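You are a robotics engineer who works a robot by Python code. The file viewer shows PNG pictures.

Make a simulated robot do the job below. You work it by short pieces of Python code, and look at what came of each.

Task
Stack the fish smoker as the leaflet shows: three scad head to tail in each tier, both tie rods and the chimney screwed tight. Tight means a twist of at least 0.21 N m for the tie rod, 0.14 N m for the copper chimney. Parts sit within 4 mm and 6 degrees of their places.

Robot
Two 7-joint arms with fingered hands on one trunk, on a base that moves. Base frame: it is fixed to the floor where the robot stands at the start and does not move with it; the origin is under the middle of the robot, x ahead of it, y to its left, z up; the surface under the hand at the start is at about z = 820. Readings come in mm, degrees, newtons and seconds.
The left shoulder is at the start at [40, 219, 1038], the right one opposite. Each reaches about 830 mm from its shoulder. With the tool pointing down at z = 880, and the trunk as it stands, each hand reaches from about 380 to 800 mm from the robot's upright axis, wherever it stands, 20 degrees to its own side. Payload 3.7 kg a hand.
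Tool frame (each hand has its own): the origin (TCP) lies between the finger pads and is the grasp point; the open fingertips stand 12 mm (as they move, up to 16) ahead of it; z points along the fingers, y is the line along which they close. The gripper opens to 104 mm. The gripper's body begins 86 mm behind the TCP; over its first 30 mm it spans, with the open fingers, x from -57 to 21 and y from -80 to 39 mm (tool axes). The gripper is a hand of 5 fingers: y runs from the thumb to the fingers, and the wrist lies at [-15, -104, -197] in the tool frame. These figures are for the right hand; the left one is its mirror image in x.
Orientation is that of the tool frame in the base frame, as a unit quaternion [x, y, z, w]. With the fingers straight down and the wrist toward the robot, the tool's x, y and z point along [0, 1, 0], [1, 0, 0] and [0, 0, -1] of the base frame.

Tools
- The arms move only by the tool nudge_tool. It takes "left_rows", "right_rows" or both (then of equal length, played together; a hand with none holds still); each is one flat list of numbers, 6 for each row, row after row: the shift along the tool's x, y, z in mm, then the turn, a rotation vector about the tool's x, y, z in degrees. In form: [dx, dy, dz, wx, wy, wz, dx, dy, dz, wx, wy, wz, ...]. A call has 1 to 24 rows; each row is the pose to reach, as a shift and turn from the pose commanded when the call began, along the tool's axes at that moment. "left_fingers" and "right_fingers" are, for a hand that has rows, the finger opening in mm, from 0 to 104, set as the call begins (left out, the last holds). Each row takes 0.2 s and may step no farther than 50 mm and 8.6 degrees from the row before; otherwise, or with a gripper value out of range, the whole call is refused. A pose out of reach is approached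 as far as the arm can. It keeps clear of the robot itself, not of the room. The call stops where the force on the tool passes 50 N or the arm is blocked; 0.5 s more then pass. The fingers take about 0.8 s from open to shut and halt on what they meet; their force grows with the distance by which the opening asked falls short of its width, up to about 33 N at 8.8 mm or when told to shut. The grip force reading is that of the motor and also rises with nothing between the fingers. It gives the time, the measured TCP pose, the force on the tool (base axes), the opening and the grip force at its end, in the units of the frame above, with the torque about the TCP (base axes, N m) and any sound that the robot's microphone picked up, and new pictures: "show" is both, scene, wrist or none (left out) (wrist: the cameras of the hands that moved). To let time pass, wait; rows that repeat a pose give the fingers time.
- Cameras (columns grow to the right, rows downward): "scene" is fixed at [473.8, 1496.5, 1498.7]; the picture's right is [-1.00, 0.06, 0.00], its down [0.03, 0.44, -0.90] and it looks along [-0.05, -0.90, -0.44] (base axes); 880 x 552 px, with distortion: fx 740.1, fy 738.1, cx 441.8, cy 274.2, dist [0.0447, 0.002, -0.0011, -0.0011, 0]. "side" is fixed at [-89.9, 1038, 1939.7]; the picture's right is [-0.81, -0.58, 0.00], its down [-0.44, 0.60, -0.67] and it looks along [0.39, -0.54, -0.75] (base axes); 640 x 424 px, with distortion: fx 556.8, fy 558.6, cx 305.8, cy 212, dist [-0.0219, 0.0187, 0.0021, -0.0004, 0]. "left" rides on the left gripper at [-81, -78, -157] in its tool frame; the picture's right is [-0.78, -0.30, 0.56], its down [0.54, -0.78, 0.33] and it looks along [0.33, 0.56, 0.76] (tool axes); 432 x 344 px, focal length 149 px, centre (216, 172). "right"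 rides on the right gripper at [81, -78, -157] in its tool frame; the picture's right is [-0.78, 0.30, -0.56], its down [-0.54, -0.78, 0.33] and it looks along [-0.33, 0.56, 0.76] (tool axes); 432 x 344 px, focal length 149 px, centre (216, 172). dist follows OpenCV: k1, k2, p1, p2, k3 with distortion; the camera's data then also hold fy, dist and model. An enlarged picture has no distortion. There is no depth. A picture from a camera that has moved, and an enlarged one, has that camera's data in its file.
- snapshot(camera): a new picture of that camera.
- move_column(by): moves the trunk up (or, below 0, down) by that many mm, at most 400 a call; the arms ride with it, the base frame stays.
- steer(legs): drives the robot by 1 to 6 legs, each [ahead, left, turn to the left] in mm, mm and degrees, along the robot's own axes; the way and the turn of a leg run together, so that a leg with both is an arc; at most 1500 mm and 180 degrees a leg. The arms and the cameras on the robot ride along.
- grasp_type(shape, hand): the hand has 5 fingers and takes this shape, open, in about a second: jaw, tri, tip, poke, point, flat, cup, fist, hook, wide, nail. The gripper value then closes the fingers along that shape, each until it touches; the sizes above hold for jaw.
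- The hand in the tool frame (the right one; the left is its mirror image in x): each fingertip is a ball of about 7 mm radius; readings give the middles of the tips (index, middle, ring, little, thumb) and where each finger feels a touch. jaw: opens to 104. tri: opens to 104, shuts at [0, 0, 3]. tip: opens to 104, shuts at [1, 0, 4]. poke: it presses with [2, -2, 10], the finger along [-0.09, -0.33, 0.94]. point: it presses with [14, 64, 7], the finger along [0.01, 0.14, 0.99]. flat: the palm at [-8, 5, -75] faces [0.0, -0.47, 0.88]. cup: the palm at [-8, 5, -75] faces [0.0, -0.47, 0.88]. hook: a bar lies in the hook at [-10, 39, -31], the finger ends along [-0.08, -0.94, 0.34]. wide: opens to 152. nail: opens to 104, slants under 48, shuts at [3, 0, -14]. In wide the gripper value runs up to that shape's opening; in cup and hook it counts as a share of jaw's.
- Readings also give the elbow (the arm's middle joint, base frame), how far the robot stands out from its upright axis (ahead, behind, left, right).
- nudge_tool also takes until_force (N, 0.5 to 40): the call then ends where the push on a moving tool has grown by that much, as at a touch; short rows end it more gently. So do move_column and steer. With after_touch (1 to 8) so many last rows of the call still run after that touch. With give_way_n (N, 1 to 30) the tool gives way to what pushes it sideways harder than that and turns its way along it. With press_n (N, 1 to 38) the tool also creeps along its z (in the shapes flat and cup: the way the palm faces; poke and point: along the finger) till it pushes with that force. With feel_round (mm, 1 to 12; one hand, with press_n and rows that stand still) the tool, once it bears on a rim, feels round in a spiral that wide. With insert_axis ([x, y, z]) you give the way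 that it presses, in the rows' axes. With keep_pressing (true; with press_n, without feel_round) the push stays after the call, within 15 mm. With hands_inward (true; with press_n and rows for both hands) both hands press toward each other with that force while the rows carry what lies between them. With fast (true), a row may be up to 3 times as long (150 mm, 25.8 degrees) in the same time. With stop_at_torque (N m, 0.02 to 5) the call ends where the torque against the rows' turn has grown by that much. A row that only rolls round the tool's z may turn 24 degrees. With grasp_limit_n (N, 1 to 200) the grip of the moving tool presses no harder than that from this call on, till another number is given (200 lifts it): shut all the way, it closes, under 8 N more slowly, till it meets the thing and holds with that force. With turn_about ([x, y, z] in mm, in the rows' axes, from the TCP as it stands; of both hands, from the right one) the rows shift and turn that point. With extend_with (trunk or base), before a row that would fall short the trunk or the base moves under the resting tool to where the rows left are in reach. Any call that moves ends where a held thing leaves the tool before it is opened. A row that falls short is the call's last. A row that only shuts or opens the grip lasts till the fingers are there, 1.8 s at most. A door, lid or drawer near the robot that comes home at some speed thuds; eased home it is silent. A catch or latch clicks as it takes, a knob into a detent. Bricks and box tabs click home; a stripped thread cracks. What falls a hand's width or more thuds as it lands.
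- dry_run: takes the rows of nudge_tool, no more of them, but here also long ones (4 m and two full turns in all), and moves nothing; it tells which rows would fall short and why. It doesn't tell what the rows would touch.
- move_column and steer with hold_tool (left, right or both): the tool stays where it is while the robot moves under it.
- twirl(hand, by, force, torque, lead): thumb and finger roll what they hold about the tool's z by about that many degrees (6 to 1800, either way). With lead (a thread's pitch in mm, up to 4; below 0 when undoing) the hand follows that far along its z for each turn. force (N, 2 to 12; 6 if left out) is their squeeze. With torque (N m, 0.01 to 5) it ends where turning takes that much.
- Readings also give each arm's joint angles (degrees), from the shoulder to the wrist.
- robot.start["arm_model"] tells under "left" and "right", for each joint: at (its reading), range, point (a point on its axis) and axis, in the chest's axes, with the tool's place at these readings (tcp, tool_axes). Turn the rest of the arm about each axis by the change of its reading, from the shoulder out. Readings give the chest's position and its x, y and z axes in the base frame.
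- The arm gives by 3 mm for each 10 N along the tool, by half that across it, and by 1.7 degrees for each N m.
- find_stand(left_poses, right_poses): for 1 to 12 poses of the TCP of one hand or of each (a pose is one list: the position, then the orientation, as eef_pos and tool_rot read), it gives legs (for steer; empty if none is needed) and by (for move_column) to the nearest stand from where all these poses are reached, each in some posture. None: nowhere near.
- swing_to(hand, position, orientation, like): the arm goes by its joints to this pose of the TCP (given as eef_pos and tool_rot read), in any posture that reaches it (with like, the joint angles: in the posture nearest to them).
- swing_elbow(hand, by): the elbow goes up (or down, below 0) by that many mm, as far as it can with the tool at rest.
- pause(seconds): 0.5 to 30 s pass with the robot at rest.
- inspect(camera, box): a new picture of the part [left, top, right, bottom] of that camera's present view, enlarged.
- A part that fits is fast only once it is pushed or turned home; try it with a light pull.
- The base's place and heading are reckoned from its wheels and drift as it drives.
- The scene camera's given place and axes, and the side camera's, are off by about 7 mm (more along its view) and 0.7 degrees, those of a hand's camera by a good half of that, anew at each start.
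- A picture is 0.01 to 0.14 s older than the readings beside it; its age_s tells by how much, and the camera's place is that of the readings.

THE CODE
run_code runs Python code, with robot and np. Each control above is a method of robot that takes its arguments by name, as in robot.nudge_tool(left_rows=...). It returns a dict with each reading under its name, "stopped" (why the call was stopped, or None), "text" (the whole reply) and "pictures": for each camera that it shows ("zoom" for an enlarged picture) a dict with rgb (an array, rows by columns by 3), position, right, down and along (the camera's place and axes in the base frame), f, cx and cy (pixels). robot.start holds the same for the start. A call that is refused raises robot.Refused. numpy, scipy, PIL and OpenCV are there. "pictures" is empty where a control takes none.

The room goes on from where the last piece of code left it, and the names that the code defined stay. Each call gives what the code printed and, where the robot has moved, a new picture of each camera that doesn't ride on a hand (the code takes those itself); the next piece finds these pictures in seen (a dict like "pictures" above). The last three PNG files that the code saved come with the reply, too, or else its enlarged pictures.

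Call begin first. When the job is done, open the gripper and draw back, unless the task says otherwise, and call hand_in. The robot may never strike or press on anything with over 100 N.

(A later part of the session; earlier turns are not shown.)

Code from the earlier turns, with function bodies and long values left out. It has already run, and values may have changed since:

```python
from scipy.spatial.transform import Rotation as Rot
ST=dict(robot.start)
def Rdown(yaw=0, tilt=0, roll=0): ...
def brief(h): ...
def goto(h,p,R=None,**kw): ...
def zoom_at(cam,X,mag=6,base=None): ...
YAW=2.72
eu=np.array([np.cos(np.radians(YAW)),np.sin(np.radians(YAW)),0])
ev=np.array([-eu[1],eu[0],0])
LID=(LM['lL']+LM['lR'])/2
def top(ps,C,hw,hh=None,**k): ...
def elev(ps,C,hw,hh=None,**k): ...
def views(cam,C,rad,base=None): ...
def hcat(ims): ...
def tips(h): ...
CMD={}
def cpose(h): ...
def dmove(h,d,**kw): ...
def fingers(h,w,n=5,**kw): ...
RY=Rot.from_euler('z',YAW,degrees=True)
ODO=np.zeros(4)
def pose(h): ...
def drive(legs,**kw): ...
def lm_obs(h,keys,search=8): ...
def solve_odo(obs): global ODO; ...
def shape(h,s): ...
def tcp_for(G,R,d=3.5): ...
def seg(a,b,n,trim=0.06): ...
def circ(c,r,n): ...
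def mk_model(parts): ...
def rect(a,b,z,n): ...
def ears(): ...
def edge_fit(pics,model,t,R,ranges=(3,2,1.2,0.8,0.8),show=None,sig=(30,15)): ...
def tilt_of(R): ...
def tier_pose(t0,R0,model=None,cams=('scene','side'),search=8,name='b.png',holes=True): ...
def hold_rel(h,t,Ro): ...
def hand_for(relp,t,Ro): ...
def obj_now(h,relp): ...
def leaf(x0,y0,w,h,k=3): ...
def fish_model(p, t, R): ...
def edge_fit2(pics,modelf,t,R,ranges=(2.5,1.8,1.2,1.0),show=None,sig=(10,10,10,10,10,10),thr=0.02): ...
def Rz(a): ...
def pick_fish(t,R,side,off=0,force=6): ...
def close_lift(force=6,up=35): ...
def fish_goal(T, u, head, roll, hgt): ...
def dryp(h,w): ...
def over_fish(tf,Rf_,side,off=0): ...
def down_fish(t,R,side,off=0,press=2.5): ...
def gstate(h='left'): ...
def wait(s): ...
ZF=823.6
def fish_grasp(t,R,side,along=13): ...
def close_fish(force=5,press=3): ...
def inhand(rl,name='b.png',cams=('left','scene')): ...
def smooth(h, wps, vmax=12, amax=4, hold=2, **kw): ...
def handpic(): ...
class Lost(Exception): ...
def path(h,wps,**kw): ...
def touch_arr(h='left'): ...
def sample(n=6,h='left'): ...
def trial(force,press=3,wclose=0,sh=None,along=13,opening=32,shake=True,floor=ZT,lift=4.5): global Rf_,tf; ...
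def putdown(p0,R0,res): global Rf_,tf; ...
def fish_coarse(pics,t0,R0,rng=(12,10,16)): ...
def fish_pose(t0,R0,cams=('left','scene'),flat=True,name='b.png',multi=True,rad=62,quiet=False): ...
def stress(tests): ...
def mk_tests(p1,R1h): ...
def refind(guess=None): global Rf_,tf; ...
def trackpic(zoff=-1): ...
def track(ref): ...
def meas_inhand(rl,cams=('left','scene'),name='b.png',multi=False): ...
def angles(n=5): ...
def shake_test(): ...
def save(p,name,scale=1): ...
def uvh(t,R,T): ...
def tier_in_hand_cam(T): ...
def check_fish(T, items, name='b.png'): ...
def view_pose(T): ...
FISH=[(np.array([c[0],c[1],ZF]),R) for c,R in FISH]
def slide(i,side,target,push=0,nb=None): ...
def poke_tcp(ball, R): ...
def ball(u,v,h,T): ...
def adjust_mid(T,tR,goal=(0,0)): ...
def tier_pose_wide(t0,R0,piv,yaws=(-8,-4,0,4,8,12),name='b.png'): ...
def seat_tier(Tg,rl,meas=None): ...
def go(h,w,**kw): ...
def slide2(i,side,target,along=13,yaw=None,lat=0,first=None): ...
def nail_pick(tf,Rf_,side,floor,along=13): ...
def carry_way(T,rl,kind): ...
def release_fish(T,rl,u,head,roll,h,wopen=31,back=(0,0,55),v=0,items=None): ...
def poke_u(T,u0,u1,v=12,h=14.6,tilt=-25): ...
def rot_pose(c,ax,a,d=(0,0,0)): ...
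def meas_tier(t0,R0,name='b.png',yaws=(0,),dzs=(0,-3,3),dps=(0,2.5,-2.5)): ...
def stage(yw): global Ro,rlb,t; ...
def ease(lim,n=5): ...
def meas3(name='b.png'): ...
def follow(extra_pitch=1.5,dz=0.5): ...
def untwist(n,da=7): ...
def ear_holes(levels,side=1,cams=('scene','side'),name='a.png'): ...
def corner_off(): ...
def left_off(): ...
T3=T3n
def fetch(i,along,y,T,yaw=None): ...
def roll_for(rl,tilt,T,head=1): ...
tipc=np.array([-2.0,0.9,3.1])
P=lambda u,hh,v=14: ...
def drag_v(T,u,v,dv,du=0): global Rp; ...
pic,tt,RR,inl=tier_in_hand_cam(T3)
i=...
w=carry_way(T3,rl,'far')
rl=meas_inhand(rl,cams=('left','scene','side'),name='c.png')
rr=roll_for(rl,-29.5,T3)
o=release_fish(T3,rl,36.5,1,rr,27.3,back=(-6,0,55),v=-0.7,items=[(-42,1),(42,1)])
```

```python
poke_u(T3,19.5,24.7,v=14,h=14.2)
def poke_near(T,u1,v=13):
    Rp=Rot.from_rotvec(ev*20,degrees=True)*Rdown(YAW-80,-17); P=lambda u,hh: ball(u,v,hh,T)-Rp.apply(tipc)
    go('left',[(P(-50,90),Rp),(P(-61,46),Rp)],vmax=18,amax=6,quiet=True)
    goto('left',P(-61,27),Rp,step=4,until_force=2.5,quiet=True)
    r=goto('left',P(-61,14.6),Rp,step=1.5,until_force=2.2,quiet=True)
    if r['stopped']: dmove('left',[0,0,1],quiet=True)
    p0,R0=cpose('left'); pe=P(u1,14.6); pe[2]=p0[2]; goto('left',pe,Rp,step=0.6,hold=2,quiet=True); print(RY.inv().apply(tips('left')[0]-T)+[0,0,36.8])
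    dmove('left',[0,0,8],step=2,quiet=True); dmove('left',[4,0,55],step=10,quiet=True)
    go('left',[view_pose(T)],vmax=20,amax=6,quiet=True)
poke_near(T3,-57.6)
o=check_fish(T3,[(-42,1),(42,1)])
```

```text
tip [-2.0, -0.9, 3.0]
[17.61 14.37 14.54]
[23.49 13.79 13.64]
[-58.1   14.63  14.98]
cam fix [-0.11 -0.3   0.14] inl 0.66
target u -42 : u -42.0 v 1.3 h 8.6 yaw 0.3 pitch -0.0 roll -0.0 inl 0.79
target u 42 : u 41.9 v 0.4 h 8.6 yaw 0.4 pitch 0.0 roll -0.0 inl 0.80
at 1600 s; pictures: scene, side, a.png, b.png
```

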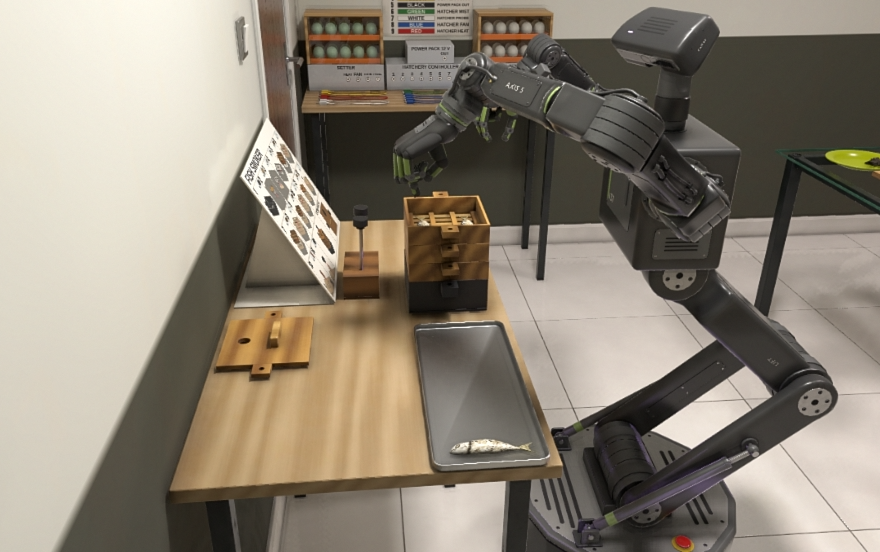

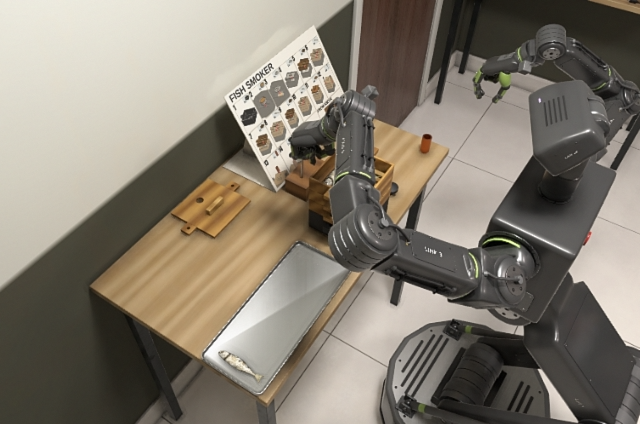

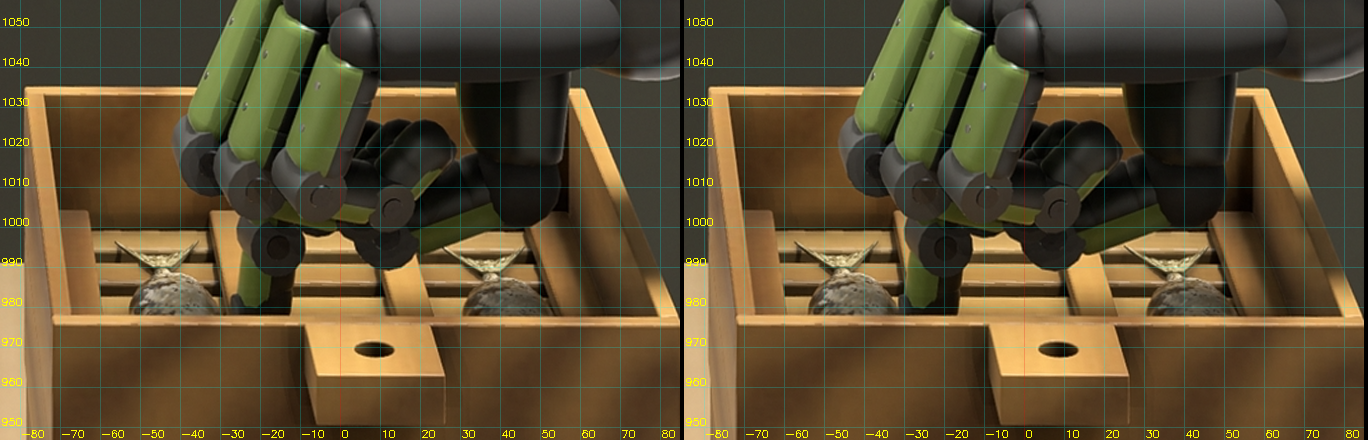

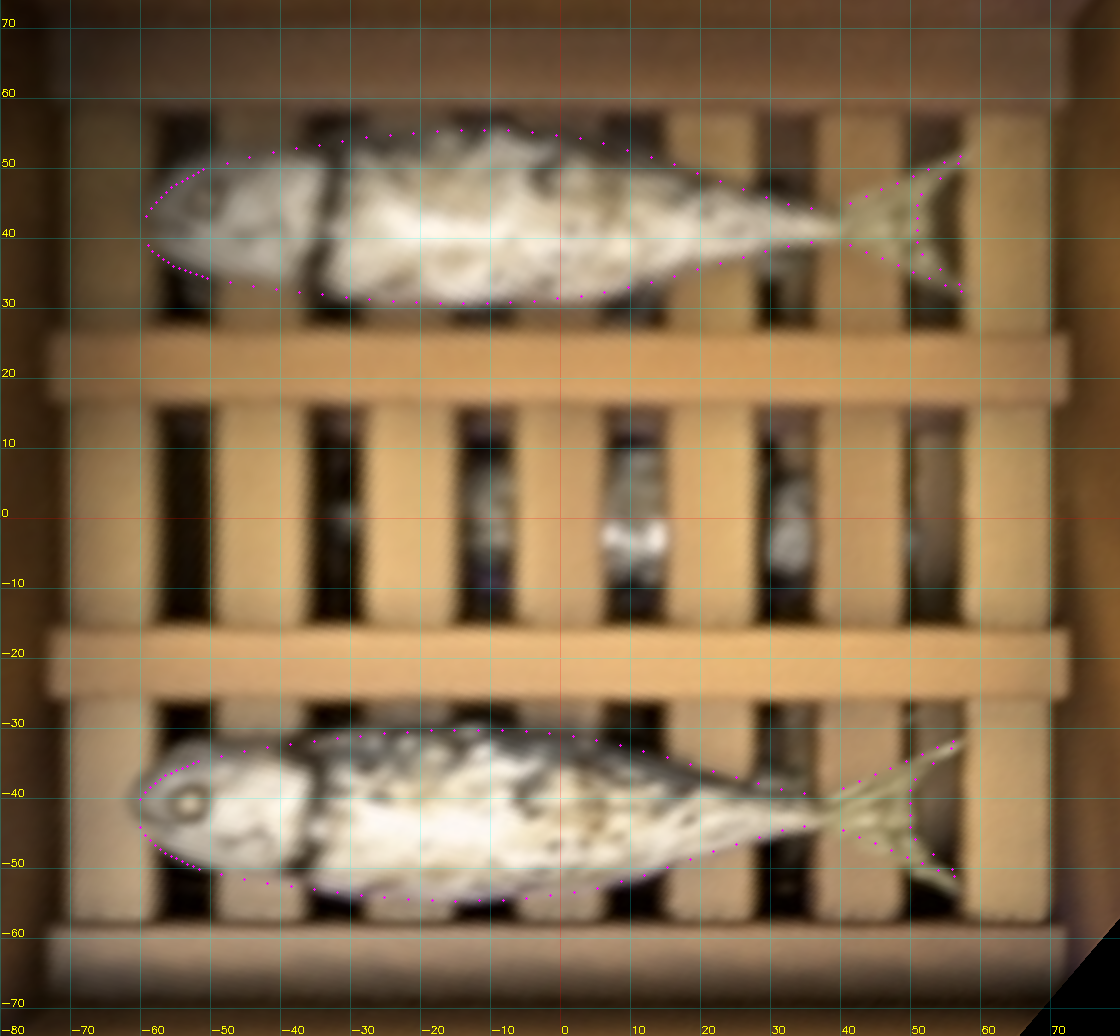

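```python
fetch(8,-10,520,T3,yaw=-8)
tf,Rf_=FISH[8]; pg,Rh=fish_grasp(tf,Rf_,1); pg[2]=ZF
w=[(np.array([385,520,905.]),Rdown(-70)),(np.array([435,510,915.]),Rdown(0)),(np.array([410,515,905.]),Rdown(60)),(pg+[0,0,60],Rh)]
go('left',w[:2],vmax=25,amax=7,quiet=True)
shape('left','nail'); fingers('left',33)
s=dryp('left',w[2:]+[(pg-[0,0,8],Rh)]); print(s); assert 'every row' in s
go('left',w[2:],vmax=25,amax=7)
a,rl=nail_pick(*FISH[8],1,ZF); shake_test(); rl=meas_inhand(rl)
w=carry_way(T3,rl,'mid'); print(dryp('left',w+[hand_for(rl,*fish_goal(T3,0,-1,0,22))]))
```

```text
fish [353.26 670.58 823.6 ] yaw,pitch,roll [3.74 0.   0.  ] inl 0.63
  > stopped in row 12 (left hand): the force on the tool changed by as much as was asked; the commanded pose now lies on the row's line, as far along as the tool got
STOPPED: stopped in row 12 (left hand): the force on the tool changed by as much as was asked; the commanded pose now lies on the row's line, as far along as the tool got
down [342.5  669.04 836.27] t=1616.2 w=25.1 gf=0.1 [-0.8, 18.7, 4.5] [-0.1, -20.4, 2.7] []
t=1618.3 w=17.6 gf=2.5 [-1.1, 15.5, 3.6] [0.7, -14.5, 3.0] ['left_touch: [[1.6, 10.6, 6.5], -, -, -, [2.3, -9.4, 5.0]]']
fish [366.89 520.79 823.6 ] yaw,pitch,roll [-3.47  0.   -0.  ] inl 0.77
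every row is in reach
left p=[381.45 519.05 883.27] yaw=86.5 z=[0.002, -0.0, -1.0] F=[0.1, 0.0, -0.3] T=[0.02, 0.0, 0.0] w=33.1 gf=0.0 q=[102, 63, -101, 109, 66, -112, 127]
fish [364.53 522.16 823.6 ] yaw,pitch,roll [-3.22 -0.    0.  ] inl 0.70
  > stopped in row 11 (left hand): the force on the tool changed by as much as was asked; the commanded pose now lies on the row's line, as far along as the tool got
STOPPED: stopped in row 11 (left hand): the force on the tool changed by as much as was asked; the commanded pose now lies on the row's line, as far along as the tool got
[374.35 522.25 817.77] t=1645.7 w=32.9 gf=0.1 [-1.9, 22.7, -14.8] [-0.7, -24.8, -15.0] ['left_touch: [[-5.6, 21.1, -6.7], -, -, -, -]']
[375.75 522.95 815.67] t=1648.6 w=20.1 gf=5.0 [-2.9, 16.6, -13.7] [-3.2, -17.6, -16.3] ['left_touch: [[-4.4, 11.7, -14.2], -, -, -, [-2.4, -12.8, -13.8]]']
contact angles [-1.46  9.39] span 24.28 w 19.6 gf 5.1
contact angles [-1.05 12.3 ] span 24.125 w 19.2 gf 5.2
fish [366.37 523.49 828.69] yaw,pitch,roll [-5.55  0.02 -0.77] inl 0.67
 in hand [ 9.    0.48 -6.98] [ -0.15  -1.37 177.41]
every row is in reach
at 1656 s; pictures: scene, side, c.png, b.png
```

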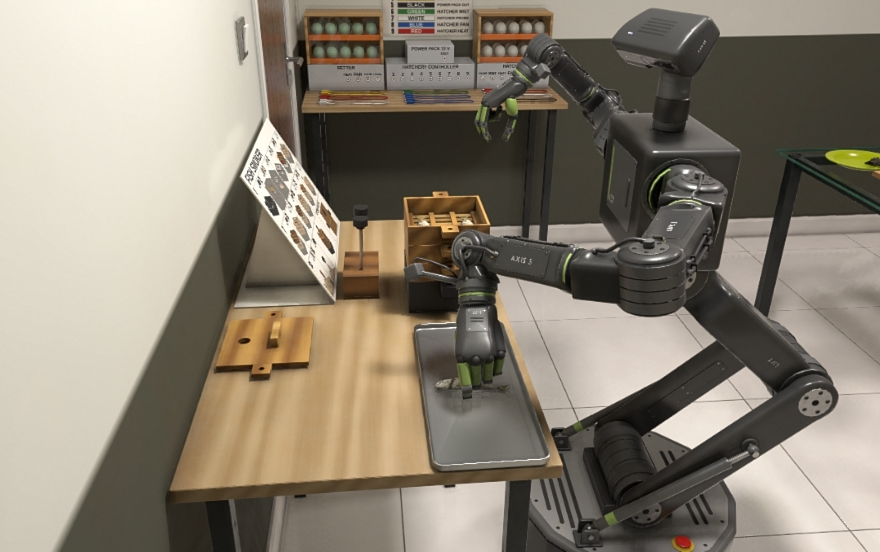

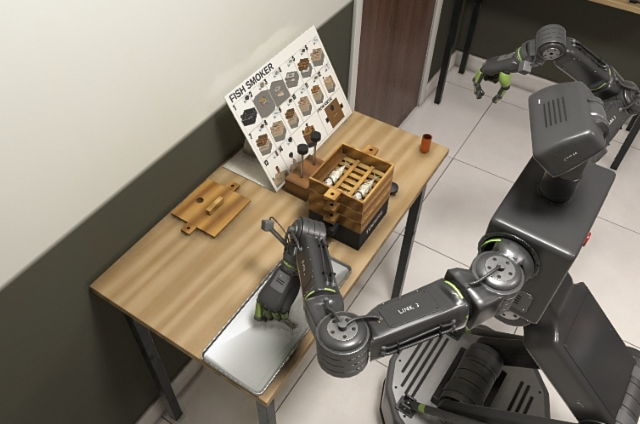

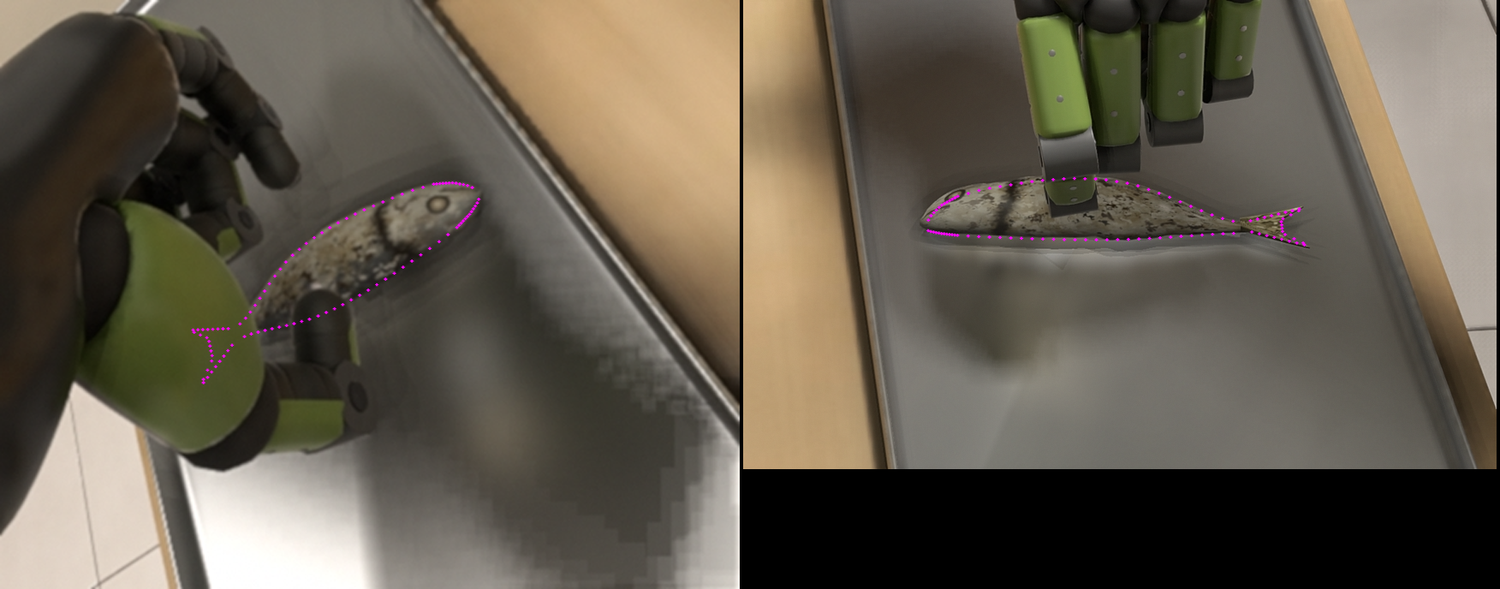

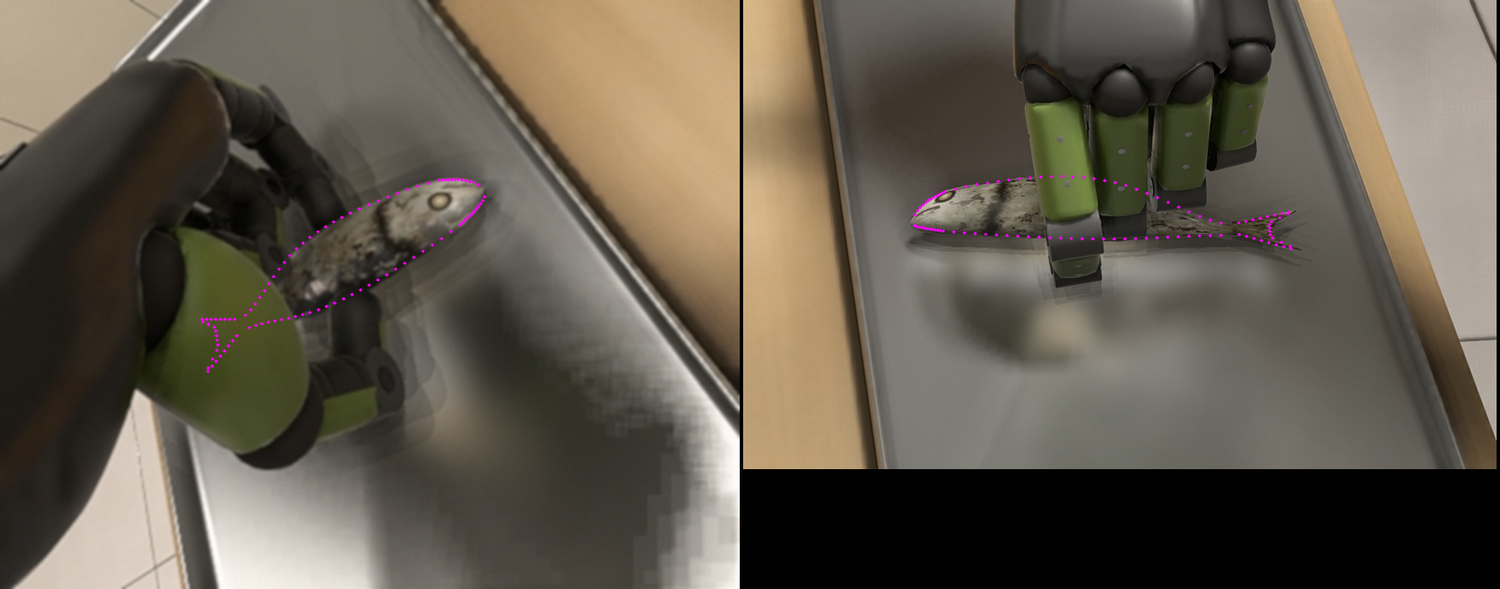

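```python
go('left',w,vmax=16,amax=4); print(gstate())
rl=meas_inhand(rl,cams=('left','scene'),name='c.png'); print(uvh(*obj_now('left',rl),T3))
rr=roll_for(rl,0,T3,-1); print(rr); assert abs(rr)<8
goto('left',*hand_for(rl,*fish_goal(T3,-2,-1,rr,50)),step=4,astep=2,quiet=True)
o=release_fish(T3,rl,-2,-1,rr,23.5,wopen=30,v=-1.3,items=[(-42,1),(0,-1),(42,1)])
```

```text
left p=[ 392.46  175.25 1002.47] yaw=5.1 z=[0.012, -0.008, -1.0] F=[-0.3, 1.1, 0.7] T=[0.01, -0.01, -0.01] w=19.2 gf=4.8 q=[126, 27, -103, 114, 83, -81, 92]
t=1666.0 w=19.2 gf=4.8 [-2.9, 17.2, -14.2] [-4.2, -17.9, -15.1] ['left_touch: [[-3.1, 12.3, -13.6], -, -, -, [-3.0, -12.1, -14.1]]']
fish [ 391.95  180.61 1009.19] yaw,pitch,roll [-86.37  -1.07  -0.76] inl 0.71
 in hand [ 5.68  0.12 -7.51] [  1.3   -2.46 178.36]
u -0.1 v -3.0 h 52.8 yaw 0.9 pitch -1.1 roll -0.8
1.5664172185262428
u -1.9 v -1.4 h 23.8 yaw -0.0 pitch -0.0 roll -1.6 t=1670.7 w=19.2 gf=4.8 [-2.9, 17.2, -14.2] [-4.2, -17.9, -15.1] ['left_touch: [[-2.8, 11.5, -14.2], -, -, -, [-3.2, -11.9, -14.2]]']
left p=[390.36 176.35 973.37] yaw=4.3 z=[-0.003, 0.014, -1.0] F=[0.9, 0.3, 0.2] T=[0.01, -0.02, 0.0] w=30.1 gf=0.0 q=[123, 27, -105, 116, 80, -80, 93]
cam fix [0.2  0.28 0.4 ] inl 0.62
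target u -42 : u -42.0 v 1.5 h 8.6 yaw 0.3 pitch -0.0 roll -0.0 inl 0.77
target u 0 : u 0.2 v 1.8 h 8.6 yaw -0.1 pitch -0.0 roll 0.0 inl 0.75
target u 42 : u 42.0 v 0.4 h 8.6 yaw 0.5 pitch 0.0 roll -0.0 inl 0.80
at 1678 s; pictures: scene, side, c.png, a.png, b.png
```

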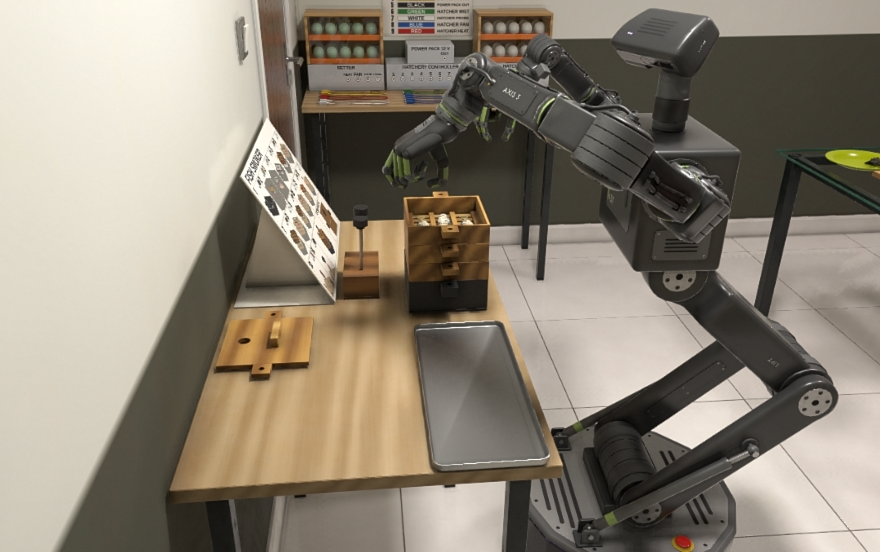

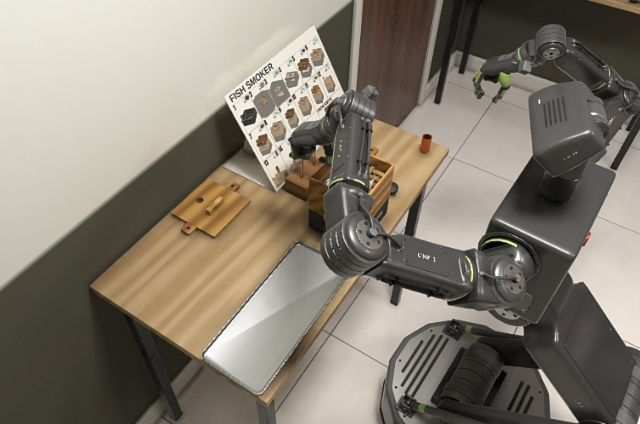

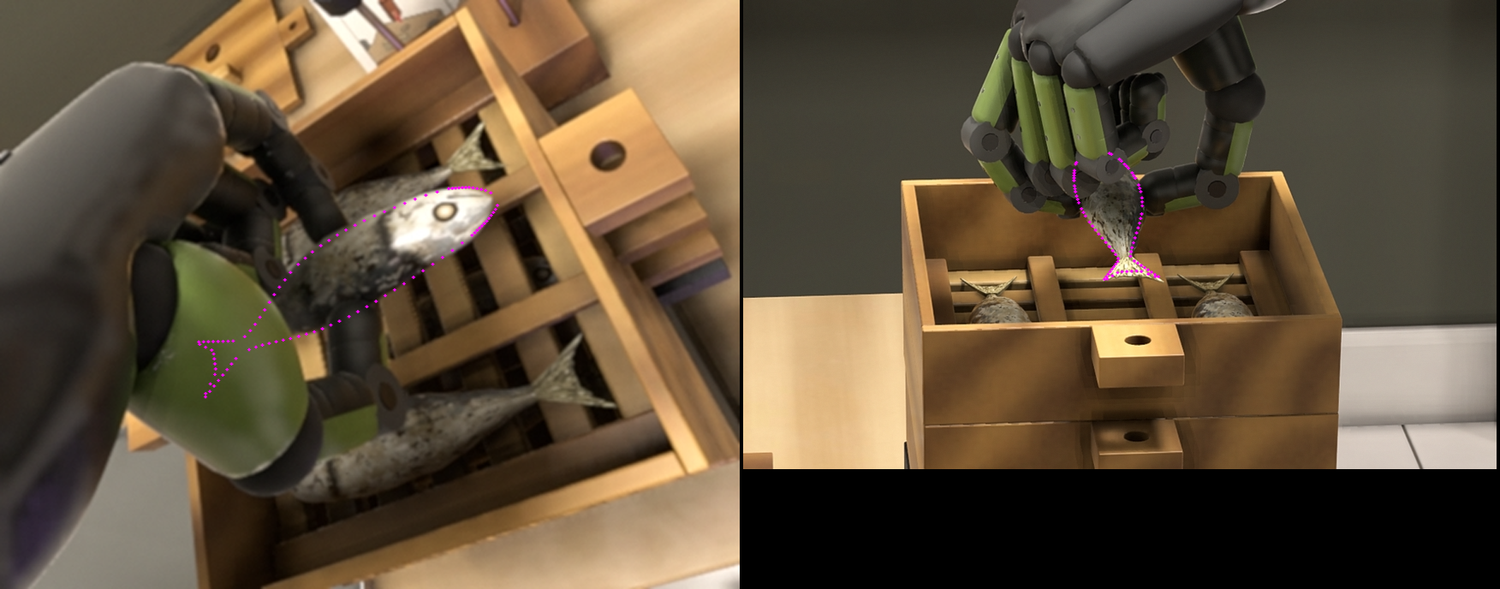

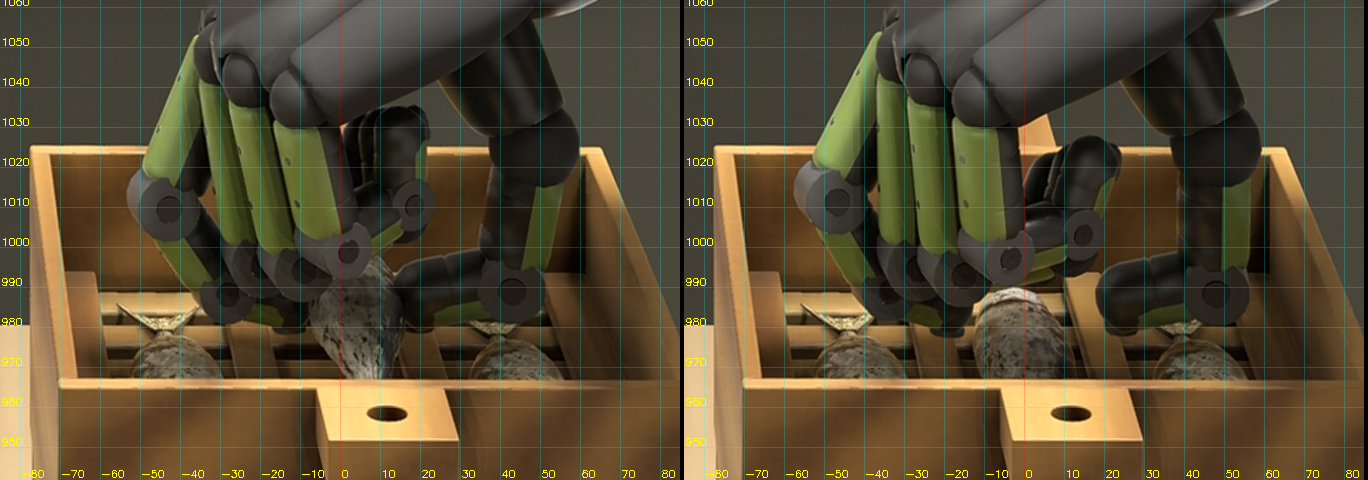

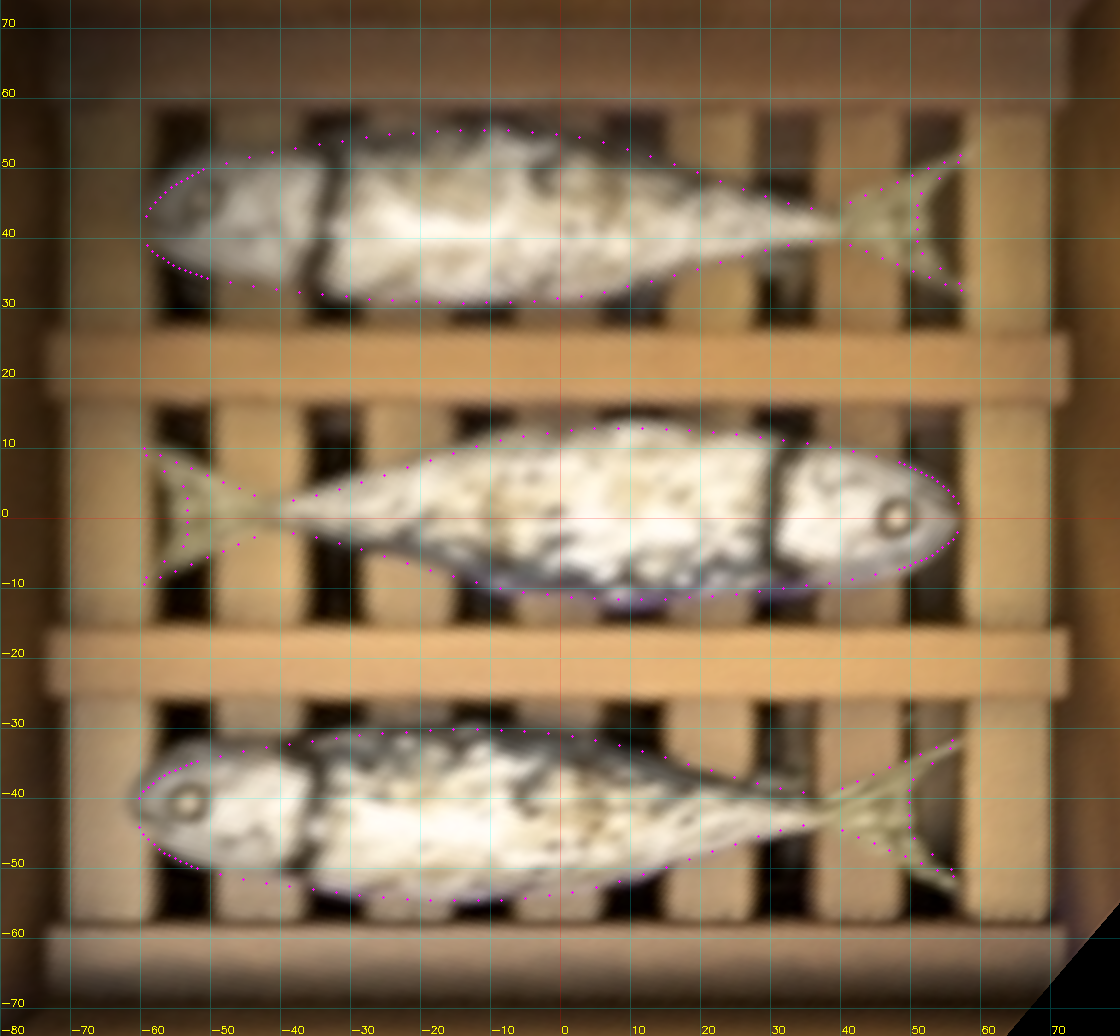

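```python
def adjust_mid(T,tR,d,wc=10):
    t,R=tR; zs=T[2]-36.8
    pg,Rh=fish_grasp(t,R,1); pg[2]=zs+6+12.4
    smooth('left',[(pg+[0,0,62],Rh)],vmax=20,amax=6,quiet=True)
    shape('left','tip'); fingers('left',28)
    goto('left',pg+[0,0,16],Rh,step=8,quiet=True,until_force=2.5)
    goto('left',pg+[0,0,0.8],Rh,step=1.5,until_force=2.2,quiet=True); print('down',pose('left')[0]-pg,gstate())
    if pose('left')[0][2]>pg[2]+4: raise Lost('finger rests on something')
    fingers('left',wc,n=7,grasp_limit_n=2.5); print(gstate())
    p0,R0=cpose('left'); goto('left',p0+d,R0,step=0.8,hold=2,quiet=True)
    fingers('left',28,n=6)
    dmove('left',[0,0,50],step=8,quiet=True)
    smooth('left',[view_pose(T)],vmax=20,amax=6,quiet=True)
adjust_mid(T3,(o[1][0]+1.2*ev,o[1][1]),-2.8*ev)
o=check_fish(T3,[(-42,1),(0,-1),(42,1)])
```

```text
down [-0.62 -0.92  1.53] t=1688.7 w=27.8 gf=0.2 [0.5, 21.3, 4.2] [0.0, -22.2, 2.9] []
t=1691.2 w=12.8 gf=1.9 [-1.2, 10.9, 4.0] [0.1, -13.8, 1.9] ['left_touch: [[-2.0, 8.5, 7.6], -, -, -, [-0.6, -11.4, 8.1]]']
cam fix [-0.17 -0.79  0.37] inl 0.65
target u -42 : u -42.2 v 1.7 h 8.6 yaw -0.4 pitch -0.0 roll 0.0 inl 0.71
target u 0 : u 1.0 v -0.1 h 8.6 yaw -2.5 pitch -0.0 roll 0.0 inl 0.76
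target u 42 : u 41.9 v 0.2 h 8.6 yaw 0.5 pitch 0.0 roll -0.0 inl 0.84
at 1699 s; pictures: scene, side, b.png
```

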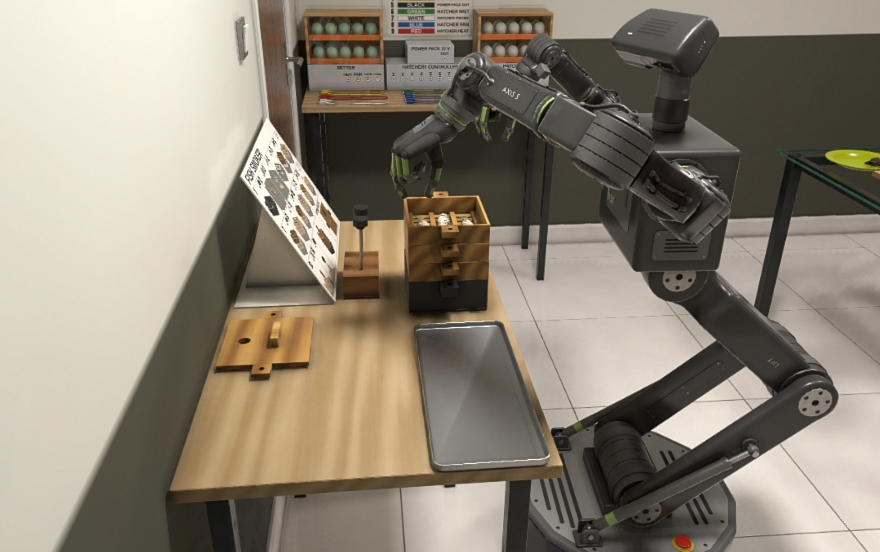

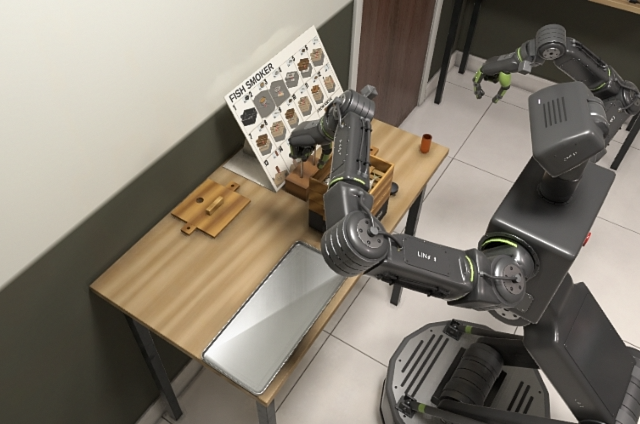

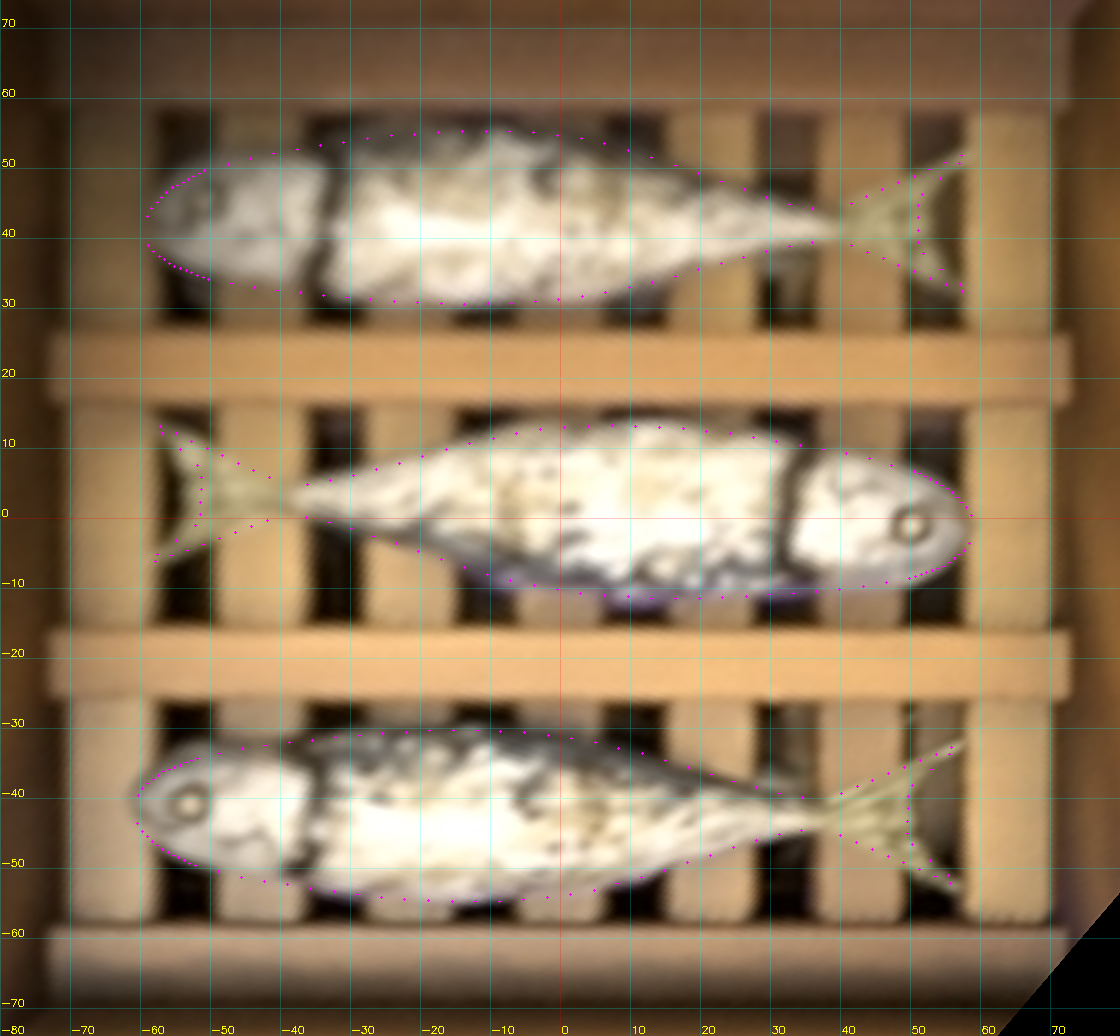

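```python
LIDM=mk_model(rect(74.5,77,0,14)+ears()+[circ([40,0,0],10.4,28)])
tl,Rl=tier_pose(LID,RY,model=LIDM,name='b.png')
Ch=tl-15*eu; Ch[2]=853
ims=[top(views(c,Ch,50),Ch,45,30,s=5,title=c) for c in('scene','side')]+[elev(views('scene',Ch,50),Ch+29*ev-[0,0,8],30,30,s=5)]
save(hcat(ims),'a.png')
for tilt in (0,-8,-15):
    Rg=Rdown(YAW,tilt); G=Ch.copy(); G[2]=845
    print(tilt,dryp('left',[(np.array([520,380,1030.]),Rg),(tcp_for(G,Rg)+[0,0,60],Rg),(tcp_for(G,Rg),Rg)])[:100])
pl_=zoom_at('left',np.array([660,-20,905.]),2.2); save(pl_,'c.png',3)
```

```text
tier [711.59 367.73 833.96] rot [ 0.01 -0.33  0.01] inl 0.93
0 left hand would fall short: row 2 (row 2: the arm is stretched; short by 4.0 mm and 0.0 degrees; no 
-8 every row is in reach
-15 every row is in reach
at 1699 s; pictures: scene, side, b.png, a.png, c.png
```

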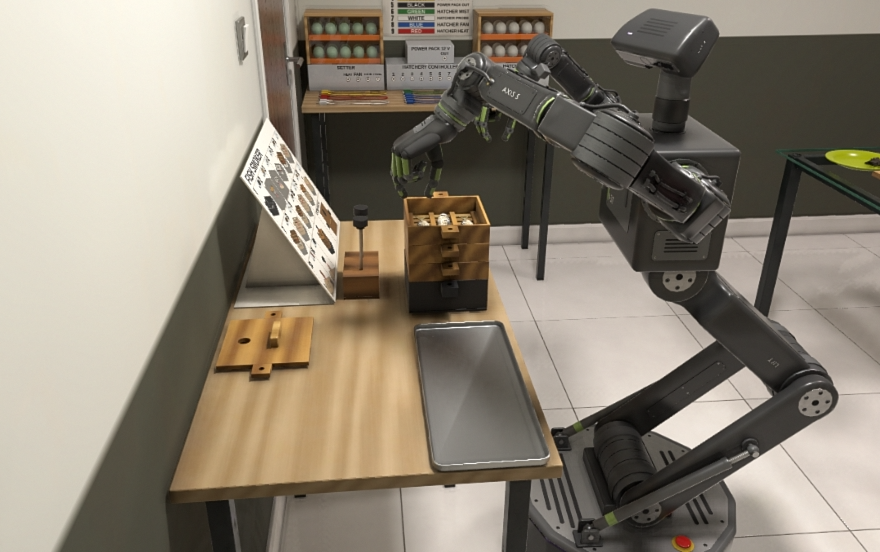

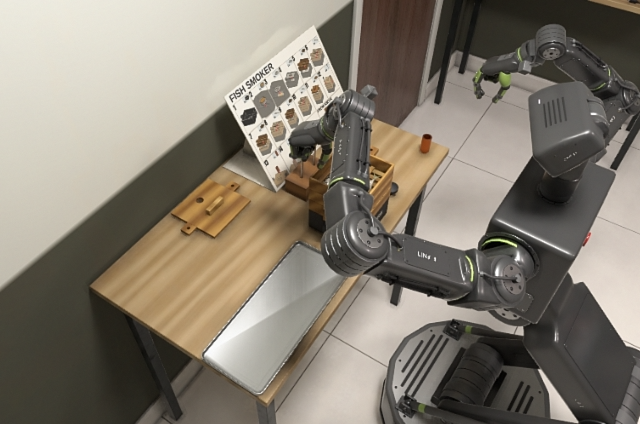

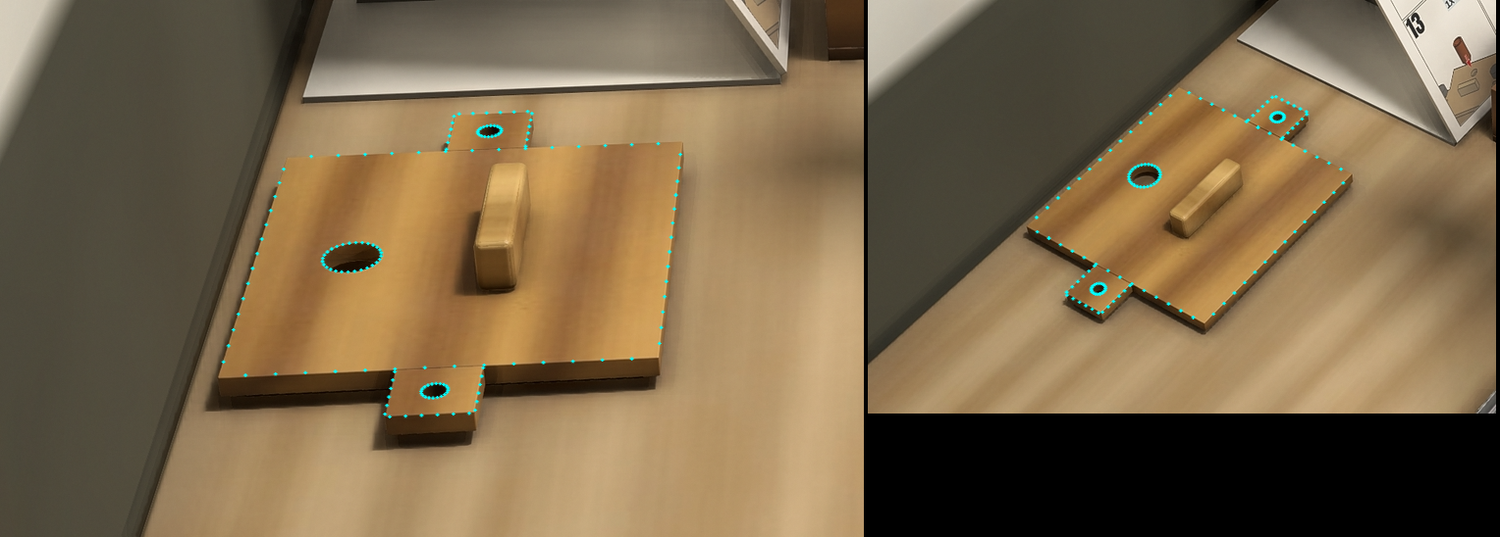

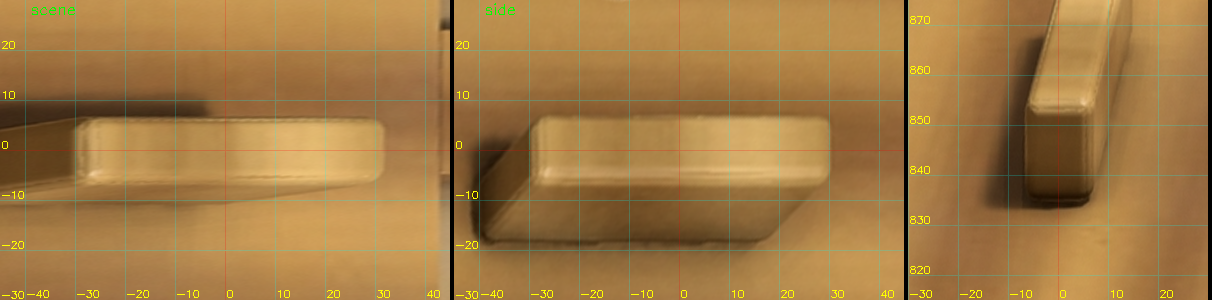

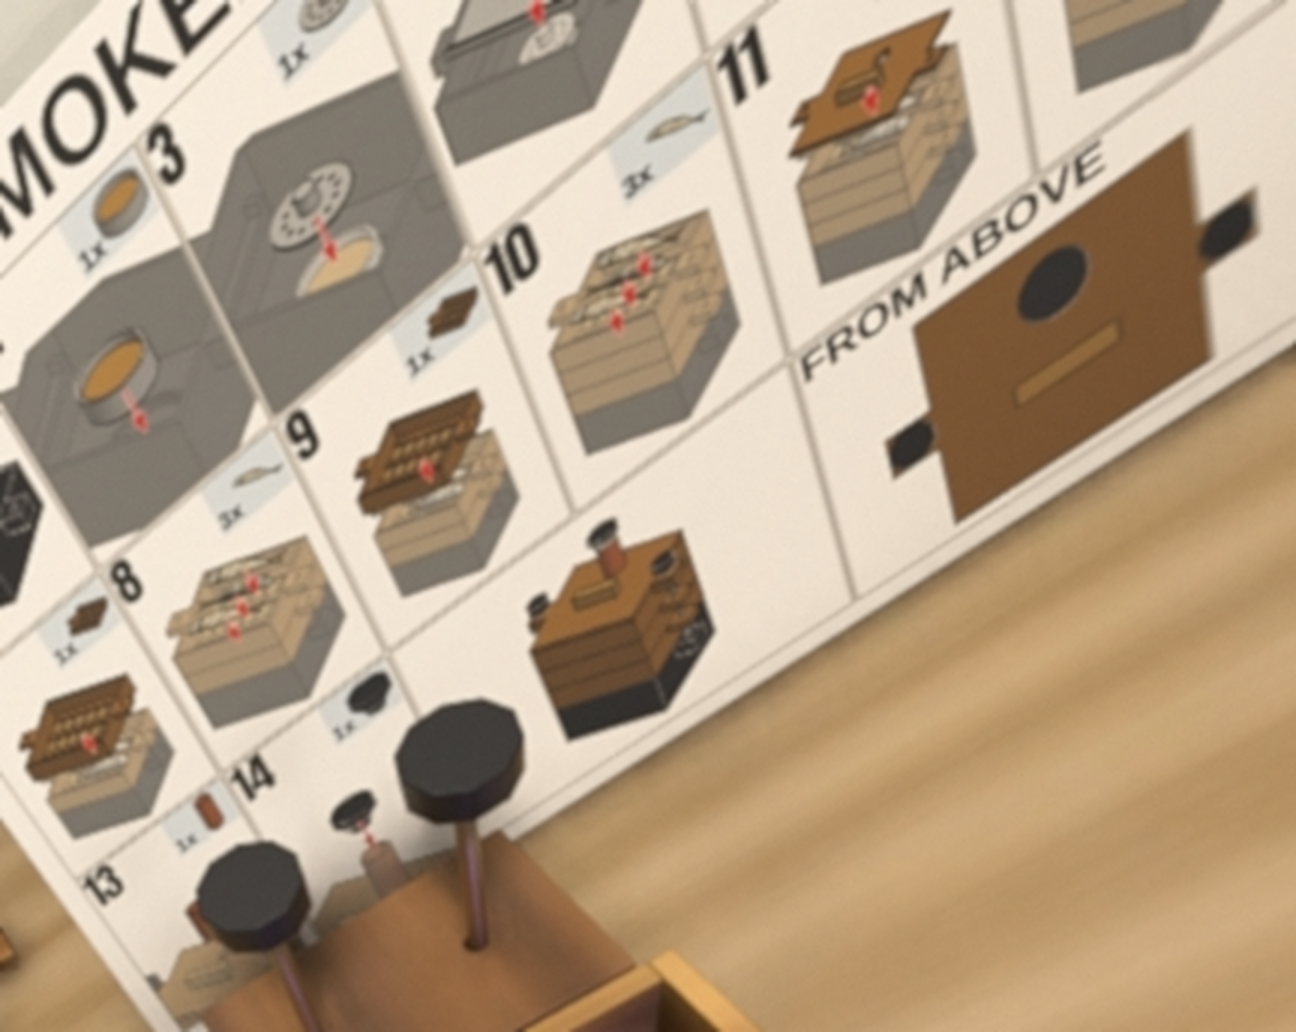

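```python
Rg=Rdown(YAW,-8); G=tl-15*eu; G[2]=846.3; pg=tcp_for(G,Rg)
go('left',[(np.array([520,380,1040.]),Rg),(np.array([620,375,960.]),Rg)],vmax=25,amax=6,quiet=True)
shape('left','tri'); fingers('left',28)
go('left',[(pg+[0,0,45],Rg)],vmax=16,amax=6)
o,i=lm_obs('left',['lL','lR','lC']); print([x[1] for x in i])
ODO0=ODO.copy(); solve_odo(o)
if np.linalg.norm(ODO[:3]-ODO0[:3])>4 or len(o)<2: ODO[:]=ODO0; CMD.clear()
goto('left',pg+[0,0,22],Rg,step=8,quiet=True)
r=goto('left',pg,Rg,step=2,until_force=2.5); print(gstate())
if r['stopped']: dmove('left',[0,0,1.2],quiet=True)
fingers('left',0,n=8,grasp_limit_n=15); print(brief('left'),gstate())
dmove('left',[-2,0,6],step=2,quiet=True); dmove('left',[-12,3,12],step=4,hold=3,quiet=True); wait(1); print(ST['left_mean force'],ST['left_wrist_torque'],gstate())
t,Ro=tier_pose(tl+[-14,3,17],RY,model=LIDM); rl=hold_rel('left',t,Ro)
```

```text
left p=[697.9  363.95 893.37] yaw=2.4 z=[0.134, 0.004, -0.991] F=[-0.4, 0.1, 0.3] T=[0.0, 0.01, 0.01] w=27.2 gf=0.1 q=[96, 23, -103, 41, 82, -46, 28]
['lL 0.11', 'lR 0.77', 'lC 0.73']
ODO [-0.87  1.85 -0.02  0.2 ] rms 0.131927024932272 ['lR', 'lC']
left p=[695.96 367.09 851.08] yaw=2.6 z=[0.142, 0.005, -0.99] F=[0.1, -0.1, -0.6] T=[0.0, 0.02, -0.01] w=27.2 gf=0.1 q=[92, 23, -103, 42, 79, -41, 31]
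t=1713.1 w=27.2 gf=0.1 [-8.6, 21.5, 3.8] [-0.1, -21.7, 2.9] []
left p=[696.06 367.19 850.98] yaw=2.6 z=[0.14, 0.005, -0.99] F=[0.0, 0.9, -0.4] T=[0.01, 0.02, 0.01] w=9.0 gf=15.1 q=[92, 23, -103, 42, 79, -42, 31] t=1715.7 w=9.0 gf=15.1 [-9.2, 10.7, 3.9] [0.1, -11.8, 3.1] ['left_touch: [[-8.3, 7.6, 2.6], [7.6, 6.6, 2.4], -, -, [0.3, -6.5, 2.8]]']
[0.03, 0.05, -1.38] [0.0, 0.02, 0.0] t=1719.6 w=9.5 gf=15.0 [-9.2, 10.7, 3.9] [-0.3, -11.9, 3.4] ['left_touch: [[-9.3, 7.5, 3.5], [8.8, 7.4, 2.9], -, -, [0.4, -7.0, 3.5]]']
tier [697.47 370.9  851.74] rot [ 0.67 -0.03 -0.08] inl 0.68
at 1720 s; pictures: scene, side, b.png
```

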